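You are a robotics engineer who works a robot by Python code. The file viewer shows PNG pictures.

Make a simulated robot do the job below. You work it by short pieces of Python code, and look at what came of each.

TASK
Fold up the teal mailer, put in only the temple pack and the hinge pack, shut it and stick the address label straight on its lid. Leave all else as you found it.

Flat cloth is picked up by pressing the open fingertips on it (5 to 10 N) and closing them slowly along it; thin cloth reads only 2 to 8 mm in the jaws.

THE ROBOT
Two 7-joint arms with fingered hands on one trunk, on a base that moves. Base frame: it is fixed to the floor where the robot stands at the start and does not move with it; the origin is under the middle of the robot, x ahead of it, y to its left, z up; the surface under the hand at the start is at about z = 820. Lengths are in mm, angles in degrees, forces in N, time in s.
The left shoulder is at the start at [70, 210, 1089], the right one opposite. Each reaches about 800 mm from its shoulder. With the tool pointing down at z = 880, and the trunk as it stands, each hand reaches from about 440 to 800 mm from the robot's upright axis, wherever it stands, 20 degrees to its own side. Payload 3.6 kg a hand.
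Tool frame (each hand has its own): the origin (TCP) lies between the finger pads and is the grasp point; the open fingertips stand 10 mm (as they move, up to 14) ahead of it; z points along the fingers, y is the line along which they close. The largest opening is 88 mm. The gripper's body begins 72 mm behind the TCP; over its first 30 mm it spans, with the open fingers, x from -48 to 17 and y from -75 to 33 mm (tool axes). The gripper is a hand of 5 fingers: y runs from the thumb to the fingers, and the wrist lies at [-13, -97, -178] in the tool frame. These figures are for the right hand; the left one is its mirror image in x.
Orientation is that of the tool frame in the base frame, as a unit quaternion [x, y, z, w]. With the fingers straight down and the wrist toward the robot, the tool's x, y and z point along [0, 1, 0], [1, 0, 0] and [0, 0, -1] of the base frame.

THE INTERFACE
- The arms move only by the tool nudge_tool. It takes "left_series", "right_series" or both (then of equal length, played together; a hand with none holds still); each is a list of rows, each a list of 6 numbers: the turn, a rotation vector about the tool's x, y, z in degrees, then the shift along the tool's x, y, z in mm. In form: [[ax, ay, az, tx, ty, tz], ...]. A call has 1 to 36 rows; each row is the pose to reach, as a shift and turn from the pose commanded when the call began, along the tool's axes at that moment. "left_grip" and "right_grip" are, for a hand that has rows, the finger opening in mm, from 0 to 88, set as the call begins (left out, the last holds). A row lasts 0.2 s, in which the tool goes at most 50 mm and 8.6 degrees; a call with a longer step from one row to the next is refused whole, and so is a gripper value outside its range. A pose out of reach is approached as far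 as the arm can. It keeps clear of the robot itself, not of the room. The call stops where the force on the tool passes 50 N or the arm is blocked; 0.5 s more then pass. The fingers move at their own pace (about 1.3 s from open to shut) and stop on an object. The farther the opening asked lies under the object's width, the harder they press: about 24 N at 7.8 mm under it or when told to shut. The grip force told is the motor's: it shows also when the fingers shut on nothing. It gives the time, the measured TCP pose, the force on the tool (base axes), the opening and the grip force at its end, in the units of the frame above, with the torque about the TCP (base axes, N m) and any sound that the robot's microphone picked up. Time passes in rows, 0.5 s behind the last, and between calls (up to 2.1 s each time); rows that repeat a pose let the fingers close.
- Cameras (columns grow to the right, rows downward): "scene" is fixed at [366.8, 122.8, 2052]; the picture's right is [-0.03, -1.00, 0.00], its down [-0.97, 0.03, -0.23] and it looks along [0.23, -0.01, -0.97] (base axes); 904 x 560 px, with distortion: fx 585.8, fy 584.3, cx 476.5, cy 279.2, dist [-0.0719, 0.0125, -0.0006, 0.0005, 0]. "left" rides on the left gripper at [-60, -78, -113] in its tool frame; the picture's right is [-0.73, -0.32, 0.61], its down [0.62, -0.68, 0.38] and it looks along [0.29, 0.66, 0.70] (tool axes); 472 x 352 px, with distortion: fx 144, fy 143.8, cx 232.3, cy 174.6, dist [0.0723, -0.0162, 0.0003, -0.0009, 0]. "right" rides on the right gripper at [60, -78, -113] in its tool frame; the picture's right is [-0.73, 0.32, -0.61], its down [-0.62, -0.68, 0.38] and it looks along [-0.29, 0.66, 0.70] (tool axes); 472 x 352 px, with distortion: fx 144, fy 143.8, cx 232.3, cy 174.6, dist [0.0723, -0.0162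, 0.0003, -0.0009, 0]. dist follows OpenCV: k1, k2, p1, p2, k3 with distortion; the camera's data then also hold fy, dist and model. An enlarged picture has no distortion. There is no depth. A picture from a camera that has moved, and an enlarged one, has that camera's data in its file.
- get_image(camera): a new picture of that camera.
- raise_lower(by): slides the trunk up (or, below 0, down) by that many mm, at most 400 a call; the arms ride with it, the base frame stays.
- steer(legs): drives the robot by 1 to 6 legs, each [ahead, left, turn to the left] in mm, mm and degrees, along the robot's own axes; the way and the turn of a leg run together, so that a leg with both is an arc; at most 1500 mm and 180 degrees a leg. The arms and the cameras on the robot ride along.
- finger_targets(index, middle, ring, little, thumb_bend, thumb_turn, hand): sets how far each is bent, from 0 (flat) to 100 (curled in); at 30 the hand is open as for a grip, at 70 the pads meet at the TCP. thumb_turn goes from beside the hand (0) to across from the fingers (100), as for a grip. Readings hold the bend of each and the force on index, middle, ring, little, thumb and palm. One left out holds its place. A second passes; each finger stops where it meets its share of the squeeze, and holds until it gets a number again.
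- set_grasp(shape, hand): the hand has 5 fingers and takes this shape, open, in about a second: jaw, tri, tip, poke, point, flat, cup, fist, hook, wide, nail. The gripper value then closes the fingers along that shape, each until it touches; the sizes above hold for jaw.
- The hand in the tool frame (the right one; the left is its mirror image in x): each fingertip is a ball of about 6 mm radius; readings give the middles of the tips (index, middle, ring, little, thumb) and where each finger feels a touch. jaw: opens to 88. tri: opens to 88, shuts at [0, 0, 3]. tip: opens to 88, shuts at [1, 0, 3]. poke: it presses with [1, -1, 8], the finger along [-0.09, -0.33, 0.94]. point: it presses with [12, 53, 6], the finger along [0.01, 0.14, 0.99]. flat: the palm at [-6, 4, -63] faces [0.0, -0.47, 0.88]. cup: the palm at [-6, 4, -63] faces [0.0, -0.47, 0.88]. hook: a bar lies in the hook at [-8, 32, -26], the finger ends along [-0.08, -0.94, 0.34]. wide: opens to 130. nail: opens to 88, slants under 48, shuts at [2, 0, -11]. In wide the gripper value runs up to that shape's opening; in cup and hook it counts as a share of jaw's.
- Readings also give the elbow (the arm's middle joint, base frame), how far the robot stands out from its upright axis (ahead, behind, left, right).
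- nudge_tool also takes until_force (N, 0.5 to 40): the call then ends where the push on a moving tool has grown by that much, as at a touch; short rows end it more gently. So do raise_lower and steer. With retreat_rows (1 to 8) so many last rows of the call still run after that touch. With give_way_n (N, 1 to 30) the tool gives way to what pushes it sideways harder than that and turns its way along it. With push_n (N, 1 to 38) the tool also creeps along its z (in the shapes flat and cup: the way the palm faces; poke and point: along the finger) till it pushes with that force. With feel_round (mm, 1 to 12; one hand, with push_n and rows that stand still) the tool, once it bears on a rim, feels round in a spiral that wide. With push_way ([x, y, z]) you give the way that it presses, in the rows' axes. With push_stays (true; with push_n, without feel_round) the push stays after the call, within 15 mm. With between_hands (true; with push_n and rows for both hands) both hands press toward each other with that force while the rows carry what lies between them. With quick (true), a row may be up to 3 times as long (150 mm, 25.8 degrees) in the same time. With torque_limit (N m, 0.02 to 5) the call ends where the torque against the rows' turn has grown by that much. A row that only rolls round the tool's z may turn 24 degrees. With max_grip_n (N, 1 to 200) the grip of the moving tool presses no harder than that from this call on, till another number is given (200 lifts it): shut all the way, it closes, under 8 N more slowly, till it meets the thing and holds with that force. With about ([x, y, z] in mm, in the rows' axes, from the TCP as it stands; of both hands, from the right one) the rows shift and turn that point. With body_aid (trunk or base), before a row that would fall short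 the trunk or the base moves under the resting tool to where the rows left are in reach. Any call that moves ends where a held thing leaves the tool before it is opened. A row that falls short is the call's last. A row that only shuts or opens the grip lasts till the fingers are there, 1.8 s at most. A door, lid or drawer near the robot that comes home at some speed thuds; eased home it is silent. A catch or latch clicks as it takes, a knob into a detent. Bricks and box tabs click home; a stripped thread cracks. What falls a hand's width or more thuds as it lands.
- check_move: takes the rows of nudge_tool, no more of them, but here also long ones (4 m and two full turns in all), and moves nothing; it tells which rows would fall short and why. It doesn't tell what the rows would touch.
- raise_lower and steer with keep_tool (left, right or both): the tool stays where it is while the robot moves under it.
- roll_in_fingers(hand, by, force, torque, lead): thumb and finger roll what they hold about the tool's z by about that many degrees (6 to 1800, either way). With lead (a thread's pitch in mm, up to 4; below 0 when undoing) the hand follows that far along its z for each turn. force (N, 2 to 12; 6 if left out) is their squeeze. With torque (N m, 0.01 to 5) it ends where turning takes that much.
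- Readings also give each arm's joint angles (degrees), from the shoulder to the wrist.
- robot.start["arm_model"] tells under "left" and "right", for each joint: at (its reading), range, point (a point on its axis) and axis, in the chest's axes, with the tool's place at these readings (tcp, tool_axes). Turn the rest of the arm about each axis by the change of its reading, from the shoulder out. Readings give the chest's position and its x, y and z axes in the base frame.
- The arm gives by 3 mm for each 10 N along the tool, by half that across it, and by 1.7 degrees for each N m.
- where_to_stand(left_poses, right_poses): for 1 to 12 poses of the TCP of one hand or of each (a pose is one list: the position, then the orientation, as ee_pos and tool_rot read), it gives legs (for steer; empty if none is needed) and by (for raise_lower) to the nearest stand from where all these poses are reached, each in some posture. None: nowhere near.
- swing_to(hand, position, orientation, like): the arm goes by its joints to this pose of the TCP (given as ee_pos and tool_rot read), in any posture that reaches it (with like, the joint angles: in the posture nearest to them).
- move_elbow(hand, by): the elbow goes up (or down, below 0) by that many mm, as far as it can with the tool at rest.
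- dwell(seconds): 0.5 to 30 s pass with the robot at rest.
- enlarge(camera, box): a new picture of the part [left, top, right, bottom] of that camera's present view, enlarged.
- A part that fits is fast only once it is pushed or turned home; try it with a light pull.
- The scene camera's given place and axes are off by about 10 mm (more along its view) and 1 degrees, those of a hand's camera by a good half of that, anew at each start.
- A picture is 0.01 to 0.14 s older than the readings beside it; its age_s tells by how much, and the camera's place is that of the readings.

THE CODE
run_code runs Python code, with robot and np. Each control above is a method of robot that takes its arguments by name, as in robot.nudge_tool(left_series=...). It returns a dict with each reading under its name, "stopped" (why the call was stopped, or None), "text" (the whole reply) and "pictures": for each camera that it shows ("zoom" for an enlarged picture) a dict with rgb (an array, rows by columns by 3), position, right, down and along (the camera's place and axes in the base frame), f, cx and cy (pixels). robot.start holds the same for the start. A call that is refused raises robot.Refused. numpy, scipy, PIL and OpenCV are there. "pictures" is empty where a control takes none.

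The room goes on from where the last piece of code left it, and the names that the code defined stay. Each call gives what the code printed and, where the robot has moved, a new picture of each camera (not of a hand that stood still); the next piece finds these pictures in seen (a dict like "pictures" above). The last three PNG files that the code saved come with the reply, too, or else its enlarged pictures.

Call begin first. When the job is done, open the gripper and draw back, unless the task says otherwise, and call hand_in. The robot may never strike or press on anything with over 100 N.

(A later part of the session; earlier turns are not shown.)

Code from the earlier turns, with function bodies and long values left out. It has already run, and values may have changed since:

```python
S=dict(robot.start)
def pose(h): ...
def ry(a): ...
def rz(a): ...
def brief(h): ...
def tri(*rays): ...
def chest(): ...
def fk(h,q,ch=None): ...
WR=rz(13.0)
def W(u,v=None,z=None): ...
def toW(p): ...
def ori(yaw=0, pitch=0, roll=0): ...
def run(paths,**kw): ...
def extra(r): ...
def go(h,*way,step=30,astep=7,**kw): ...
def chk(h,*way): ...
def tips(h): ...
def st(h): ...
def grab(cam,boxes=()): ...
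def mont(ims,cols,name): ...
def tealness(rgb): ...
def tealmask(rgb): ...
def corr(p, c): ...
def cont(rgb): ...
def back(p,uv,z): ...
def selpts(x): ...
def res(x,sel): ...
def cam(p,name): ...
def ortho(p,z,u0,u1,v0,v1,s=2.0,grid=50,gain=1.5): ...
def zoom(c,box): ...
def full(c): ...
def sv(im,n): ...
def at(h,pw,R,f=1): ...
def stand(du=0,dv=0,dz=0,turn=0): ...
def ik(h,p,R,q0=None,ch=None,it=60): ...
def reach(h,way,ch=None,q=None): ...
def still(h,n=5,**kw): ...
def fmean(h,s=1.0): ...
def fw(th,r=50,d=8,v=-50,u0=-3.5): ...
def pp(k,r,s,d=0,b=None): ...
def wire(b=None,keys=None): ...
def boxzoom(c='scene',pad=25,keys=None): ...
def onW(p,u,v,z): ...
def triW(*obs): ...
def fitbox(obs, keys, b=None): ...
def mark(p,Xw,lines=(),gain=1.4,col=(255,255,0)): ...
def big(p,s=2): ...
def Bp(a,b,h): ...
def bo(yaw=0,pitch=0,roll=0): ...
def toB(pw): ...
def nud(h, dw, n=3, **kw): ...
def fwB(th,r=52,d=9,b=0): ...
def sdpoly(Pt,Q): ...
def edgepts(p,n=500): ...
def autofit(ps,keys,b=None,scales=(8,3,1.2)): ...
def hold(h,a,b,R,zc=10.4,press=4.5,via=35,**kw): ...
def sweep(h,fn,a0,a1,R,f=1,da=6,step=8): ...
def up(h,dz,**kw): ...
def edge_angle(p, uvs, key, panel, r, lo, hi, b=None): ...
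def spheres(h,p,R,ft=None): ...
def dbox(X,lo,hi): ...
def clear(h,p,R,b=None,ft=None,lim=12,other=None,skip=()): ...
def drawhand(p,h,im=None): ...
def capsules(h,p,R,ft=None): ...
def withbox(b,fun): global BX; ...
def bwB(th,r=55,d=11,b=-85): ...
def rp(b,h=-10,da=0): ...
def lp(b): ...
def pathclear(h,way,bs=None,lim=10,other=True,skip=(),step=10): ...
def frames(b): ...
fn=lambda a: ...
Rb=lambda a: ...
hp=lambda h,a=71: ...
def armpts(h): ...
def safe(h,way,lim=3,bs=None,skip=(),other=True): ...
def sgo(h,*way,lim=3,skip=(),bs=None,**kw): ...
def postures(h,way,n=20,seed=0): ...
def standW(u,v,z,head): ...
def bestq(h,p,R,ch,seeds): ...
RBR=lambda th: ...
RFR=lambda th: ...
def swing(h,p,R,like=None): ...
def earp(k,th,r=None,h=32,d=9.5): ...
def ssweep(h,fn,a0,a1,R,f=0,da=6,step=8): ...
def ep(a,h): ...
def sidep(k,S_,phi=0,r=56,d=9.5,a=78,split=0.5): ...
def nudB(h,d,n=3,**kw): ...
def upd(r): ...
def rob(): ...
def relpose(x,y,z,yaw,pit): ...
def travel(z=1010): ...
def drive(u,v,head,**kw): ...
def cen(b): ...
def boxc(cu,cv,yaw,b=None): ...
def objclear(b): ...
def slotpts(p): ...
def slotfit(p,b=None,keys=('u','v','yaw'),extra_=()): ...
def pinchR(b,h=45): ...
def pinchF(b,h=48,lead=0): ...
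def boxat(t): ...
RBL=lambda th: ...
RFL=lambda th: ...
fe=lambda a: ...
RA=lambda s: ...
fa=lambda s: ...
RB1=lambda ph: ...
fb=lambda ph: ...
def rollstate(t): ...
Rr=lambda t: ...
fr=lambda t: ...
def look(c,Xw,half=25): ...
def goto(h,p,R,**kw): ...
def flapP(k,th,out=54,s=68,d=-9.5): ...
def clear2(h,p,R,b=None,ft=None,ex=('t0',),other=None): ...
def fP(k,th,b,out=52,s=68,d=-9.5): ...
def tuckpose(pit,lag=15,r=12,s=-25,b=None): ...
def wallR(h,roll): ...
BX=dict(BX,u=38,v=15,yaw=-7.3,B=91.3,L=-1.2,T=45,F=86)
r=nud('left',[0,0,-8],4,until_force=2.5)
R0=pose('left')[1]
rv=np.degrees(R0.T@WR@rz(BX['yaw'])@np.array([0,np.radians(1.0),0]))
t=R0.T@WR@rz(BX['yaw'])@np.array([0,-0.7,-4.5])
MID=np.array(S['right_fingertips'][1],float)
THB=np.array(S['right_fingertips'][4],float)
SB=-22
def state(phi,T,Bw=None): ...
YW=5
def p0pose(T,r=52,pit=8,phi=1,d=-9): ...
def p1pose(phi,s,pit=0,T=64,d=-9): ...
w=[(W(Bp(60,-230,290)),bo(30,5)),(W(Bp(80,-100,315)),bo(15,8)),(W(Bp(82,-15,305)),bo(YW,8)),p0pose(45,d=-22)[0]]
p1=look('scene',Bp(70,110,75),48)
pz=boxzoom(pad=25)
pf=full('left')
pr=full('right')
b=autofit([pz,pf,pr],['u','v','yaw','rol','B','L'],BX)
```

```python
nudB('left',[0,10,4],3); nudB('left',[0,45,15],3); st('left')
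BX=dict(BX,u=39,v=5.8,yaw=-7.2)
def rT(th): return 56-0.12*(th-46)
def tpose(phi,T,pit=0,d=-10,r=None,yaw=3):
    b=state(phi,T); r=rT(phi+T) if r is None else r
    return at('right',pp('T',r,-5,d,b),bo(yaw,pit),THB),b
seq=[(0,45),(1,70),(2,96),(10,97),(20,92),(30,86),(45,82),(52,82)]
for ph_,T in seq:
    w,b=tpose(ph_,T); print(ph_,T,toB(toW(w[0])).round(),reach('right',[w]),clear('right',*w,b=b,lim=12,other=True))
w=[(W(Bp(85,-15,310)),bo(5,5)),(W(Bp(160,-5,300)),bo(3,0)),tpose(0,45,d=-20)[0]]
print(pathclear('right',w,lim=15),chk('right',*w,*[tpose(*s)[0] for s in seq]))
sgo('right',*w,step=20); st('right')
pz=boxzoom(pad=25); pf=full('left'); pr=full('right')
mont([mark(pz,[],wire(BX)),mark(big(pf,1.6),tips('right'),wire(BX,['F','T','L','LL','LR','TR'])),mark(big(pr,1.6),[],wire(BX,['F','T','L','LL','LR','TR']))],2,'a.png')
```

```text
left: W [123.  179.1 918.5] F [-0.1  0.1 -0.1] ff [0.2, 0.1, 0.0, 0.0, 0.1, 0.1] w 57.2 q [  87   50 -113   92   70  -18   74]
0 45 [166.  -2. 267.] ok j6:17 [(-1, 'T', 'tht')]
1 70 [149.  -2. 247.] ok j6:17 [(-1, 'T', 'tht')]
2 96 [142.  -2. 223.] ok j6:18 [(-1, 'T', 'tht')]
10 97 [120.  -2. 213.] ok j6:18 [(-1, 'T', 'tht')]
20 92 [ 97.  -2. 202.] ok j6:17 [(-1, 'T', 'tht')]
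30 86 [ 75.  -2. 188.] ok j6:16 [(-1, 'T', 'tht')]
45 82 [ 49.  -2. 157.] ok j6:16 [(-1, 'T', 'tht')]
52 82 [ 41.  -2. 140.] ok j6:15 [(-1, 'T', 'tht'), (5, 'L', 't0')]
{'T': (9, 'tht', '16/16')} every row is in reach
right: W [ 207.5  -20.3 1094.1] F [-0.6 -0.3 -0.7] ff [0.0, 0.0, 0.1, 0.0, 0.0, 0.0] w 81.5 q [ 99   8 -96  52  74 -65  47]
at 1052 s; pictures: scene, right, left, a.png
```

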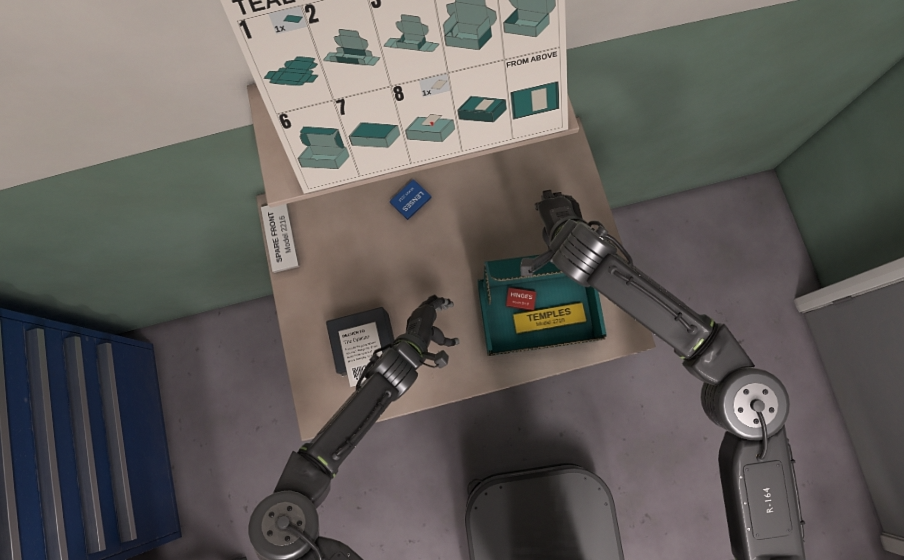

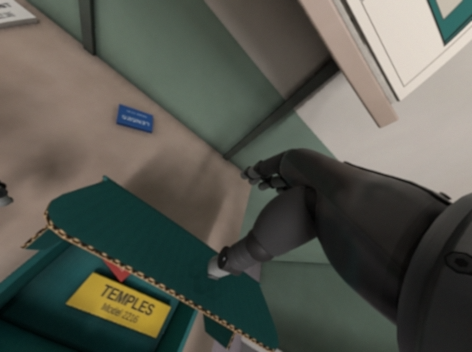

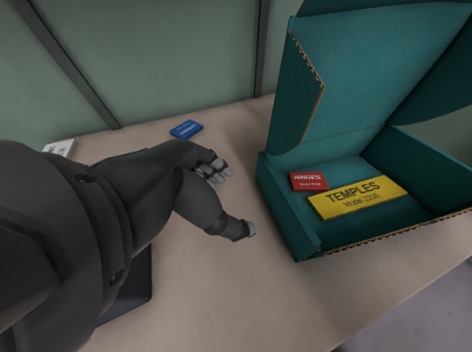

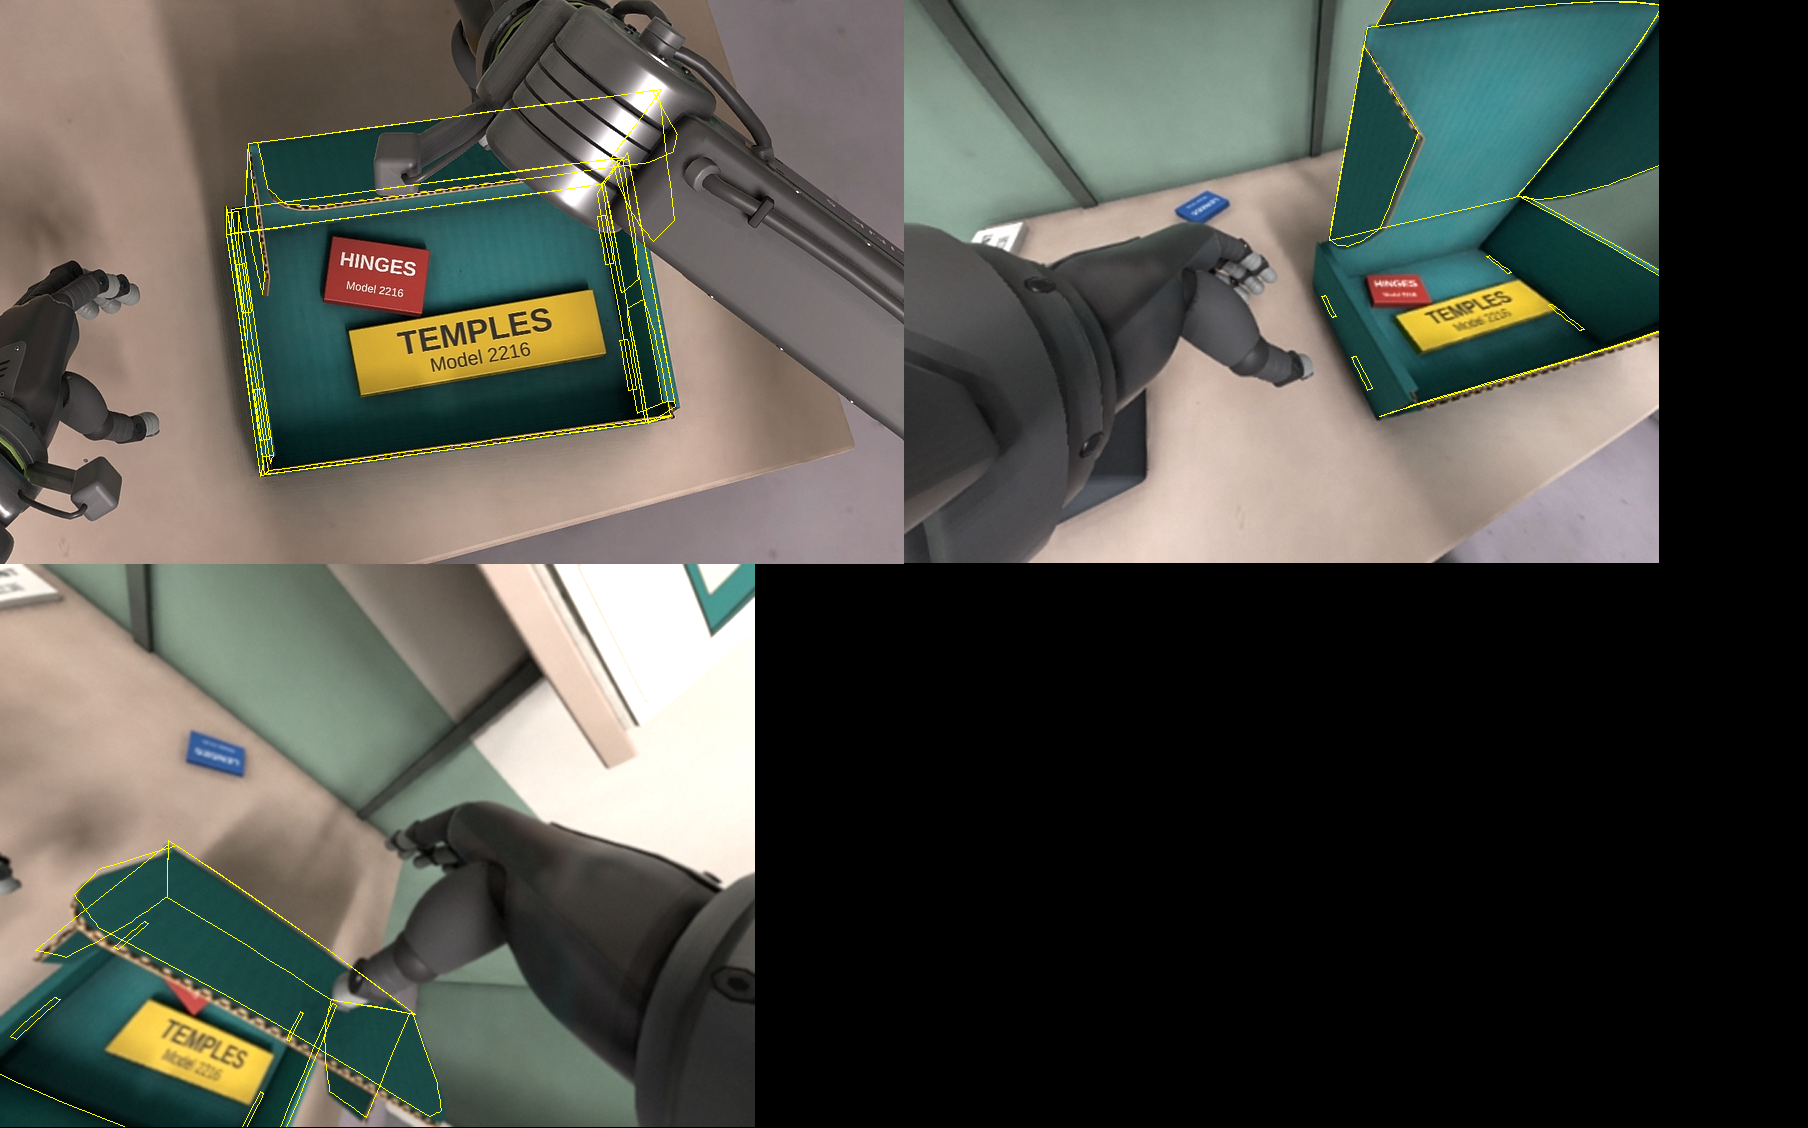

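```python
sgo('left',(W(Bp(70,225,150)),bo(-10,10,-25)),step=20)
def path(seq,n=4,**kw):
    out=[]
    for (a0,t0),(a1,t1) in zip(seq[:-1],seq[1:]):
        k=max(1,int(np.ceil(max(abs(a1-a0)/2,abs(t1-t0)/5))))
        out+=[tpose(a0+(a1-a0)*i/k,t0+(t1-t0)*i/k,**kw)[0] for i in range(1,k+1)]
    return out
go('right',tpose(0,45)[0],*path([(0,45),(1,70),(2,95)]),step=6); st('right')
def view(b,keys=('F','T','L','LL','LR','TR','TL'),fit=None):
    pz=boxzoom(pad=25); pf=full('left'); pr=full('right'); pl=look('left',pp('T',30,90,0,b),95)
    if fit: b=autofit([pf,pl],fit,b)
    mont([mark(pz,[],wire(b,keys)),mark(big(pf,1.6),tips('right')[[1,4]],wire(b,keys)),mark(big(pr,1.6),[],wire(b,keys)),mark(big(pl,1.6),tips('right')[[1,4]],wire(b,keys))],2,'a.png'); return b
b=view(state(2,95))
```

```text
right: W [ 179.4  -13.5 1050.1] F [ 0.6 -0.1  5.1] ff [0.1, 0.0, 0.1, 0.0, 3.8, 0.0] w 78.5 q [ 97  12 -99  64  70 -63  57]
at 1061 s; pictures: scene, right, left, a.png
```

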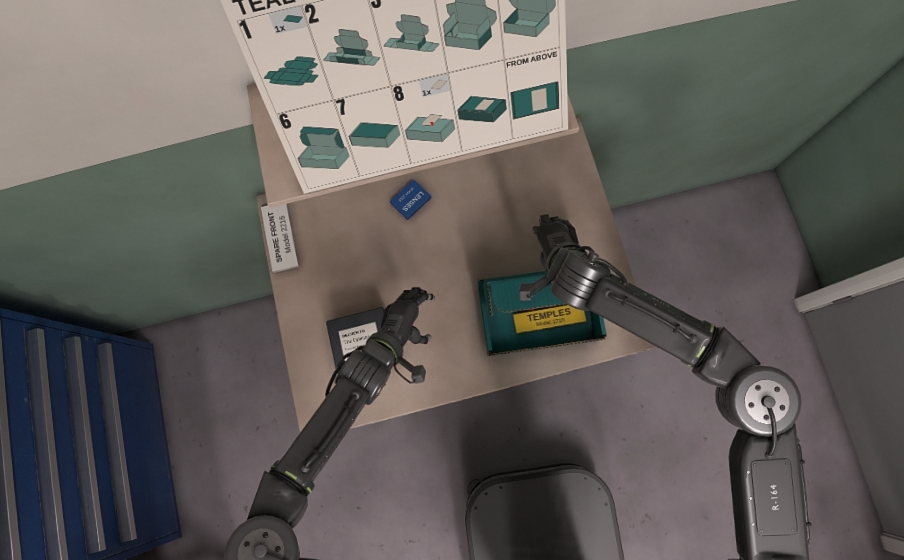

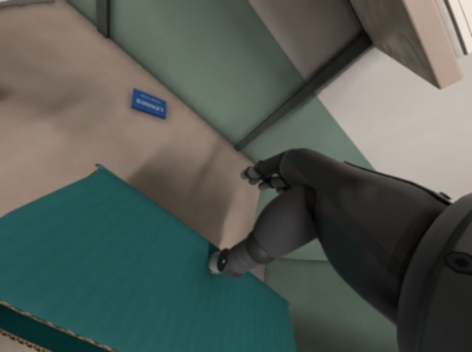

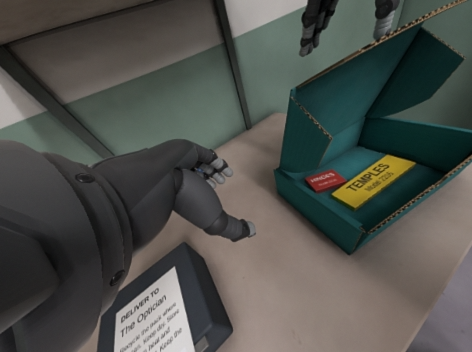

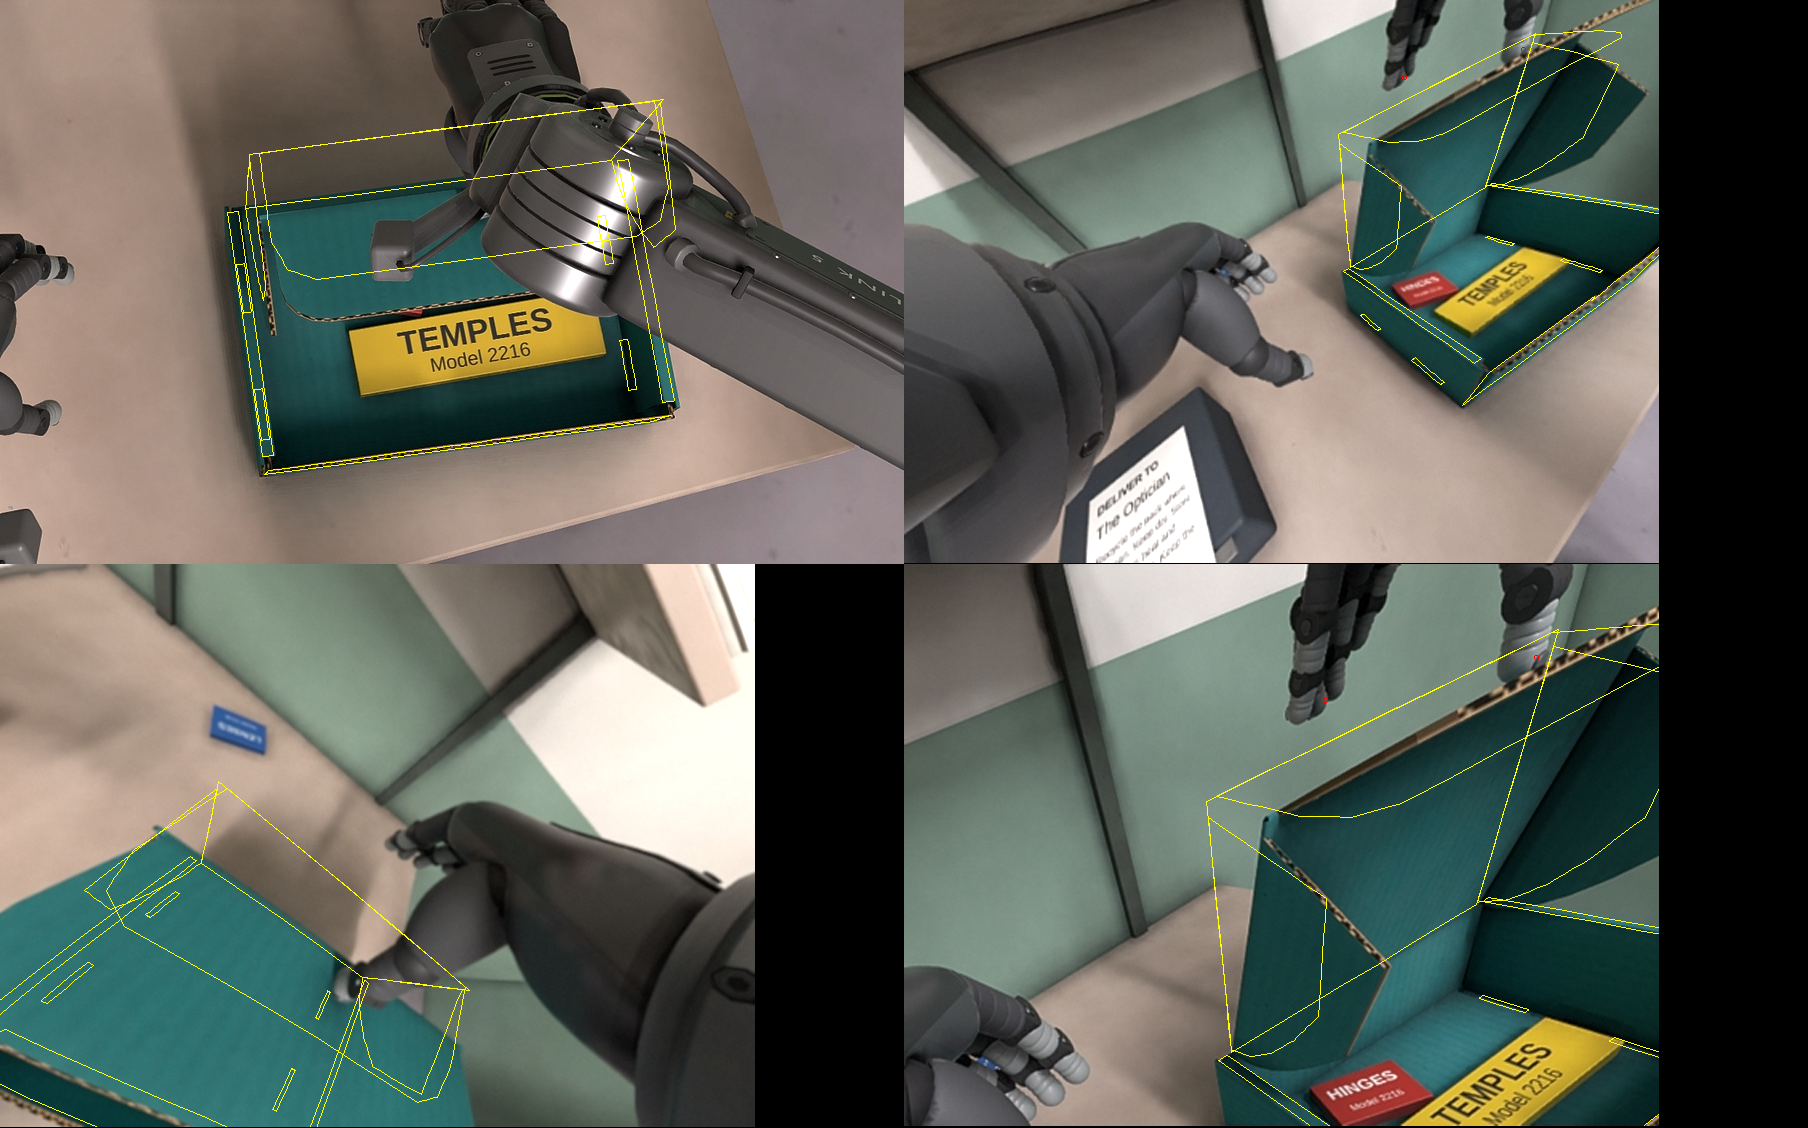

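```python
pf=full('left'); pl=look('left',pp('T',30,90,0,b),95)
b=autofit([pf,pl],['L','T'],state(16,68)); o,e1,e2,n=frames(b)['T']; t=tips('right')[4]-o; print(t@e1,t@e2,t@n)
nudB('right',[12,0,22],4); nudB('right',[10,0,32],4); st('right')
b=view(state(2,48),fit=['L','T'])
```

```text
{'L': 11.7, 'T': 53.5} inl 0.51
17.157528543866796 -3.96407238530819 -8.49022439852943
right: W [ 202.6  -15.7 1101.2] F [ 0.1 -1.   0.6] ff [0.1, 0.1, 0.1, 0.1, 0.1, 0.1] w 80.9 q [100   8 -95  53  74 -66  47]
{'L': 1.1, 'T': 46.8} inl 0.71
at 1070 s; pictures: scene, right, a.png
```

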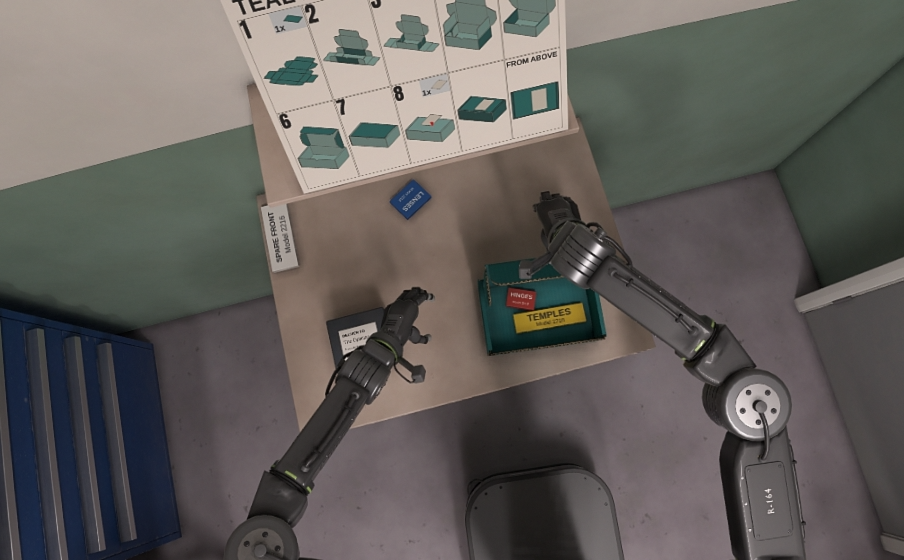

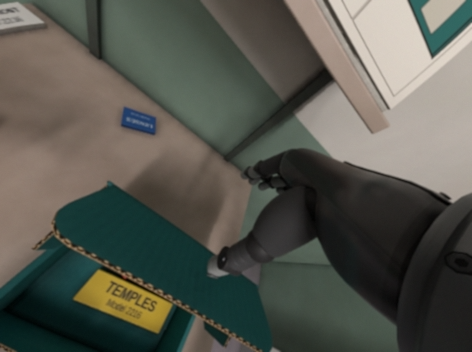

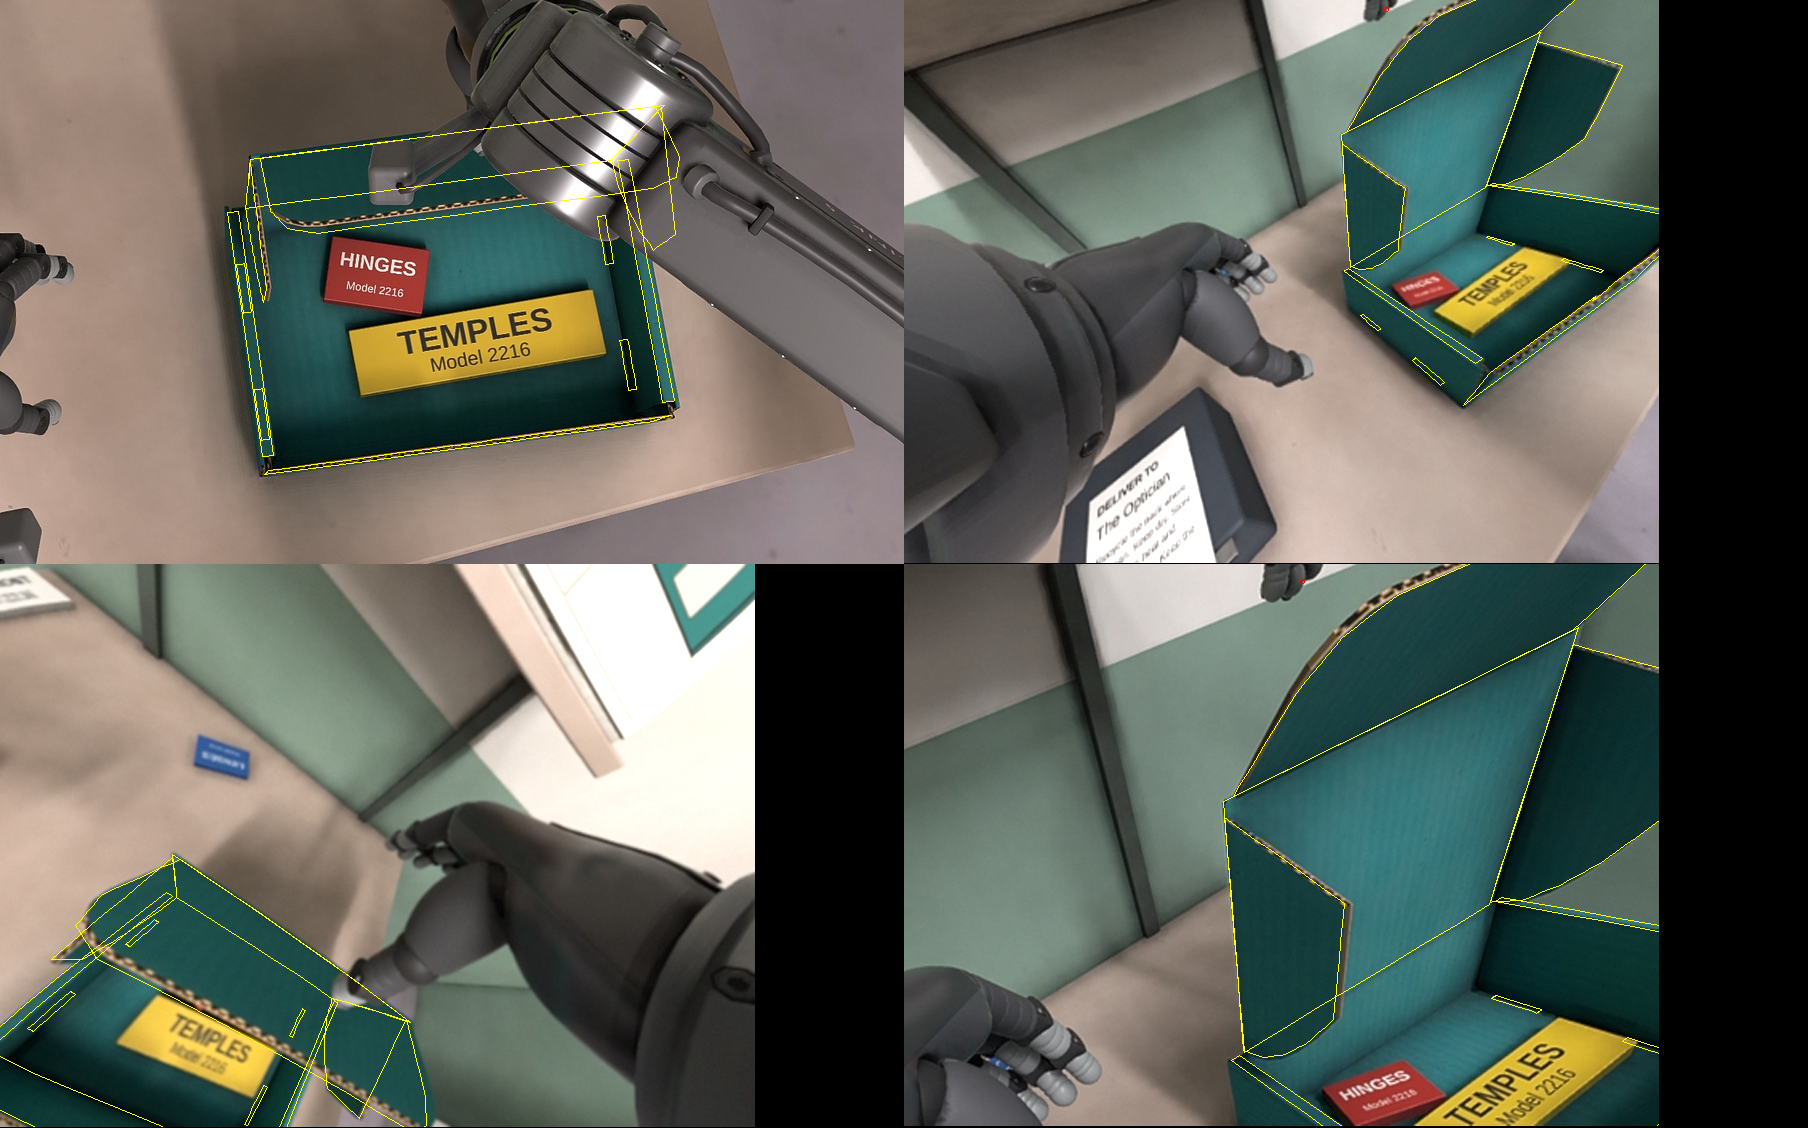

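```python
def rT(th): return 57-0.08*(th-50)
def tpose(phi,T,pit=0,d=-9,r=None,yaw=3):
    b=state(phi,T); r=rT(phi+T) if r is None else r
    return at('right',pp('T',r,-5,d,b),bo(yaw,pit),THB),b
def rel(b):
    o,e1,e2,n=frames(b)['T']; t=tips('right')[4]-o; o2,f1,f2,n2=frames(b)['L']; t2=tips('right')[1]-o2
    print('phi %.1f T %.1f thumb r %.1f d %.1f | finger s %.1f d %.1f'%(b['B']+b['L']-90,b['T'],t@e1,t@n,t2@f1,t2@n2),'tip',toB(pp('T',68.6,0,0,b)).round(1))
go('right',tpose(3,46,d=-16)[0],tpose(3,46)[0],*path([(3,46),(9,48),(12,56),(13,72)]),step=6); st('right')
b=view(state(13,72),fit=['L','T']); rel(b)
```

```text
right: W [ 145.5   -8.  1053.3] F [-1.  -0.2  2.6] ff [0.0, 0.0, 0.0, 0.0, 2.8, 0.0] w 79.2 q [ 100   17 -101   77   68  -65   65]
{'L': 9.0, 'T': 56.5} inl 0.41
phi 13.0 T 56.5 thumb r 55.5 d 4.0 | finger s 148.2 d -46.5 tip [ 48.4   0.  239. ]
at 1078 s; pictures: scene, right, a.png
```

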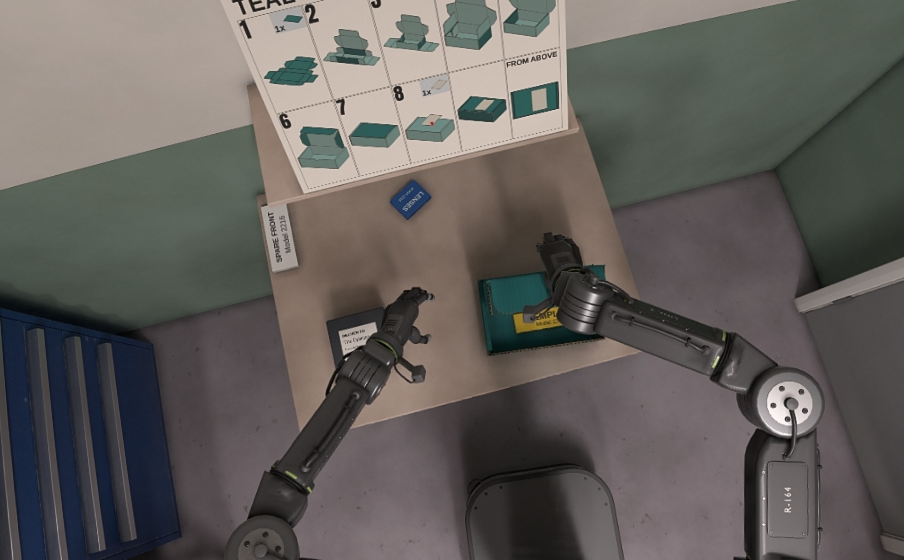

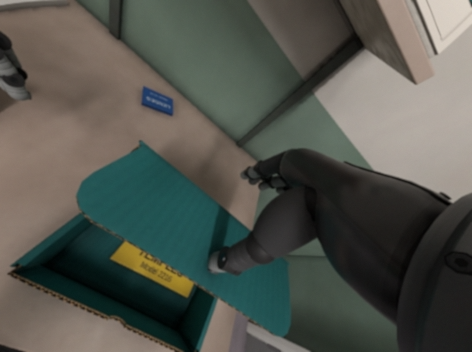

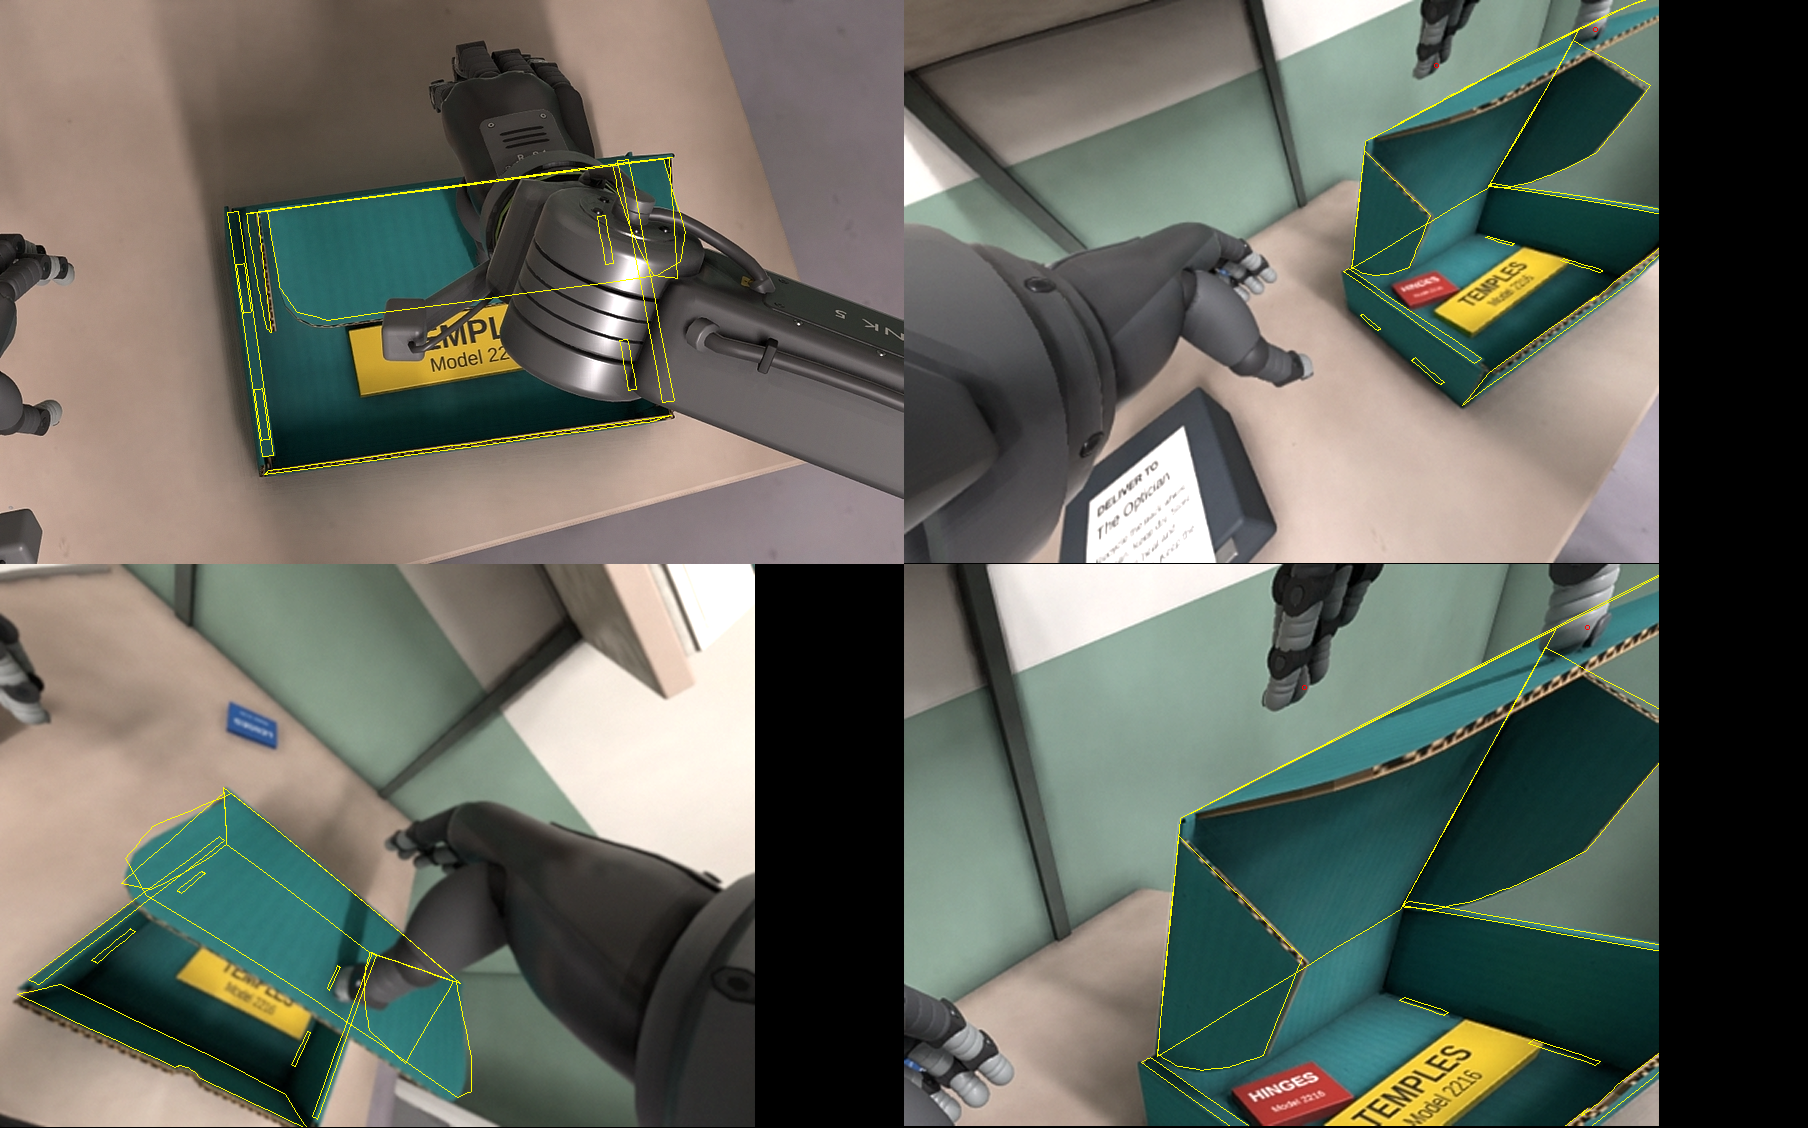

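```python
go('right',*path([(13,72),(13,85),(13,97)]),step=5); st('right')
go('right',*path([(13,97),(22,93)]),step=4); st('right')
def fitL(b):
    pf=full('left'); pl=look('left',pp('T',30,90,0,b),95); b=autofit([pf,pl],['L'],b)
    t=tips('right')[4]; o,e1,e2,n=frames(b)['T']; d=t-o; x,y=d@e1,d@n; r=np.hypot(x,y)
    return dict(b,T=b['T']+np.degrees(np.arctan2(y,x)+np.arcsin(8.7/r)))
b=fitL(state(22,93)); view(b); rel(b)
```

```text
right: W [ 150.5  -10.9 1027.4] F [0.3 2.  3.2] ff [0.0, 0.0, 0.0, 0.0, 4.0, 0.1] w 79.1 q [  97   17 -102   76   65  -63   66]
right: W [ 127.2  -10.3 1017. ] F [0.2 0.5 1.7] ff [0.1, 0.0, 0.0, 0.0, 2.5, 0.0] w 78.4 q [  97   19 -103   84   62  -65   72]
{'L': 17.7} inl 0.41
phi 21.7 T 95.0 thumb r 50.3 d -8.7 | finger s 112.6 d -38.5 tip [ 30.4   0.  177.6]
at 1088 s; pictures: scene, right, a.png
```

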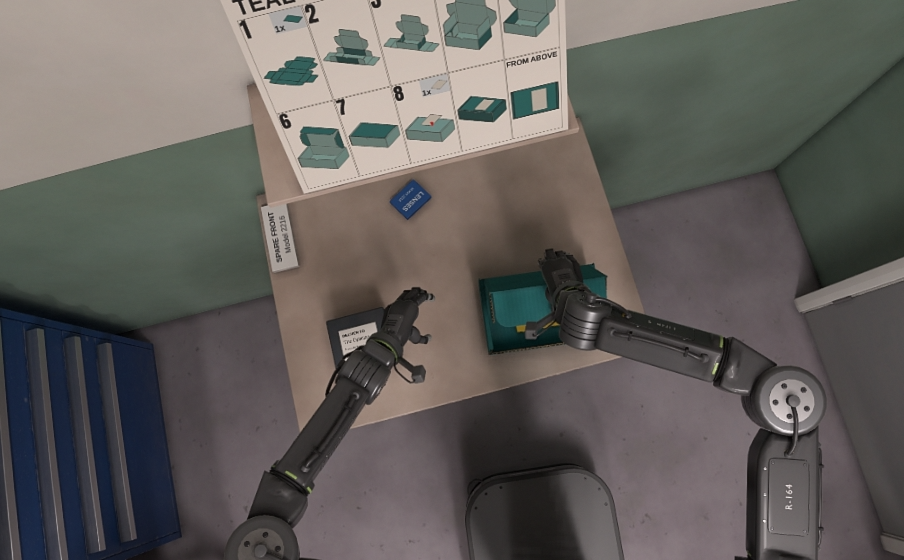

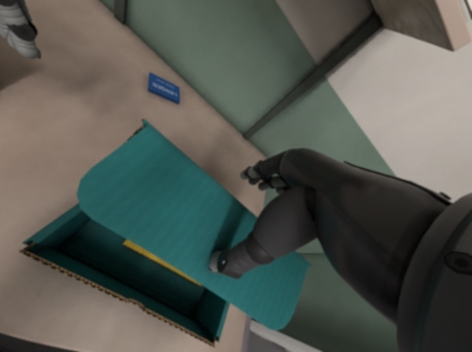

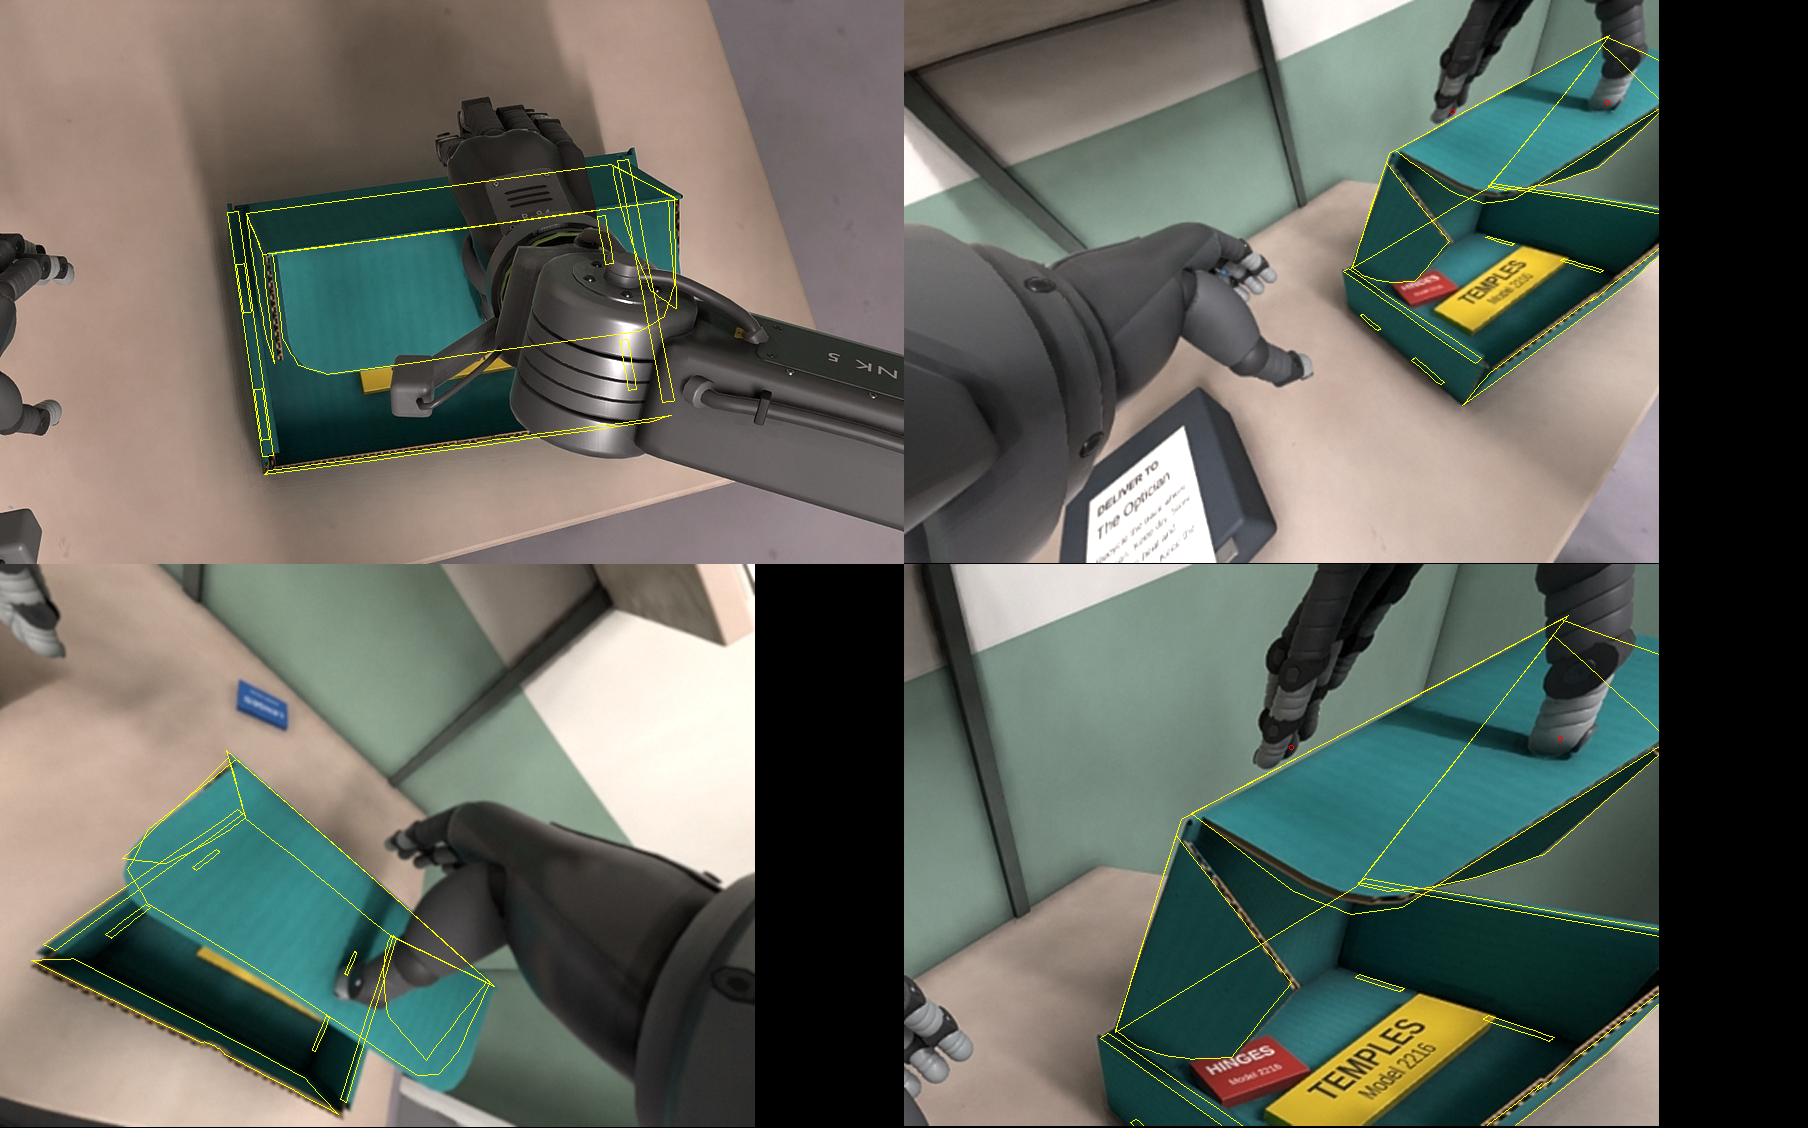

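```python
BX=dict(BX,u=40.5,v=4)
def rT(th): return 51
print(chk('right',tpose(36,90,pit=-6)[0],tpose(42,90,pit=-11)[0],tpose(58,104,pit=11)[0]))
way=[tpose(22+14*k/7,93-3*k/7,pit=-6*k/7)[0] for k in range(1,8)]
go('right',*way,step=4); st('right')
b=fitL(state(36,90)); rel(b)
pf=full('left'); pl=look('left',pp('LL',30,40,0,b),55); ps=boxzoom(pad=15); pr=full('right'); keys=('F','T','L','LL','LR','TR','TL')
mont([mark(ps,[],wire(b,keys)),mark(big(pf,1.6),tips('right')[[1,4]],wire(b,keys)),mark(big(pr,1.6),[],[],gain=2.0),mark(big(pl,1.6),[],[],gain=2.0)],2,'a.png')
```

```text
every row is in reach
right: W [103.1  -5.4 987.5] F [-0.9 -0.3  2.8] ff [0.0, 0.0, 0.0, 0.1, 1.8, 0.0] w 77.5 q [  96   19 -105   85   66  -65   72]
{'L': 31.0} inl 0.5
phi 35.0 T 92.1 thumb r 50.2 d -8.7 | finger s 87.6 d -21.5 tip [  7.2   0.  151.1]
at 1097 s; pictures: scene, right, a.png
```

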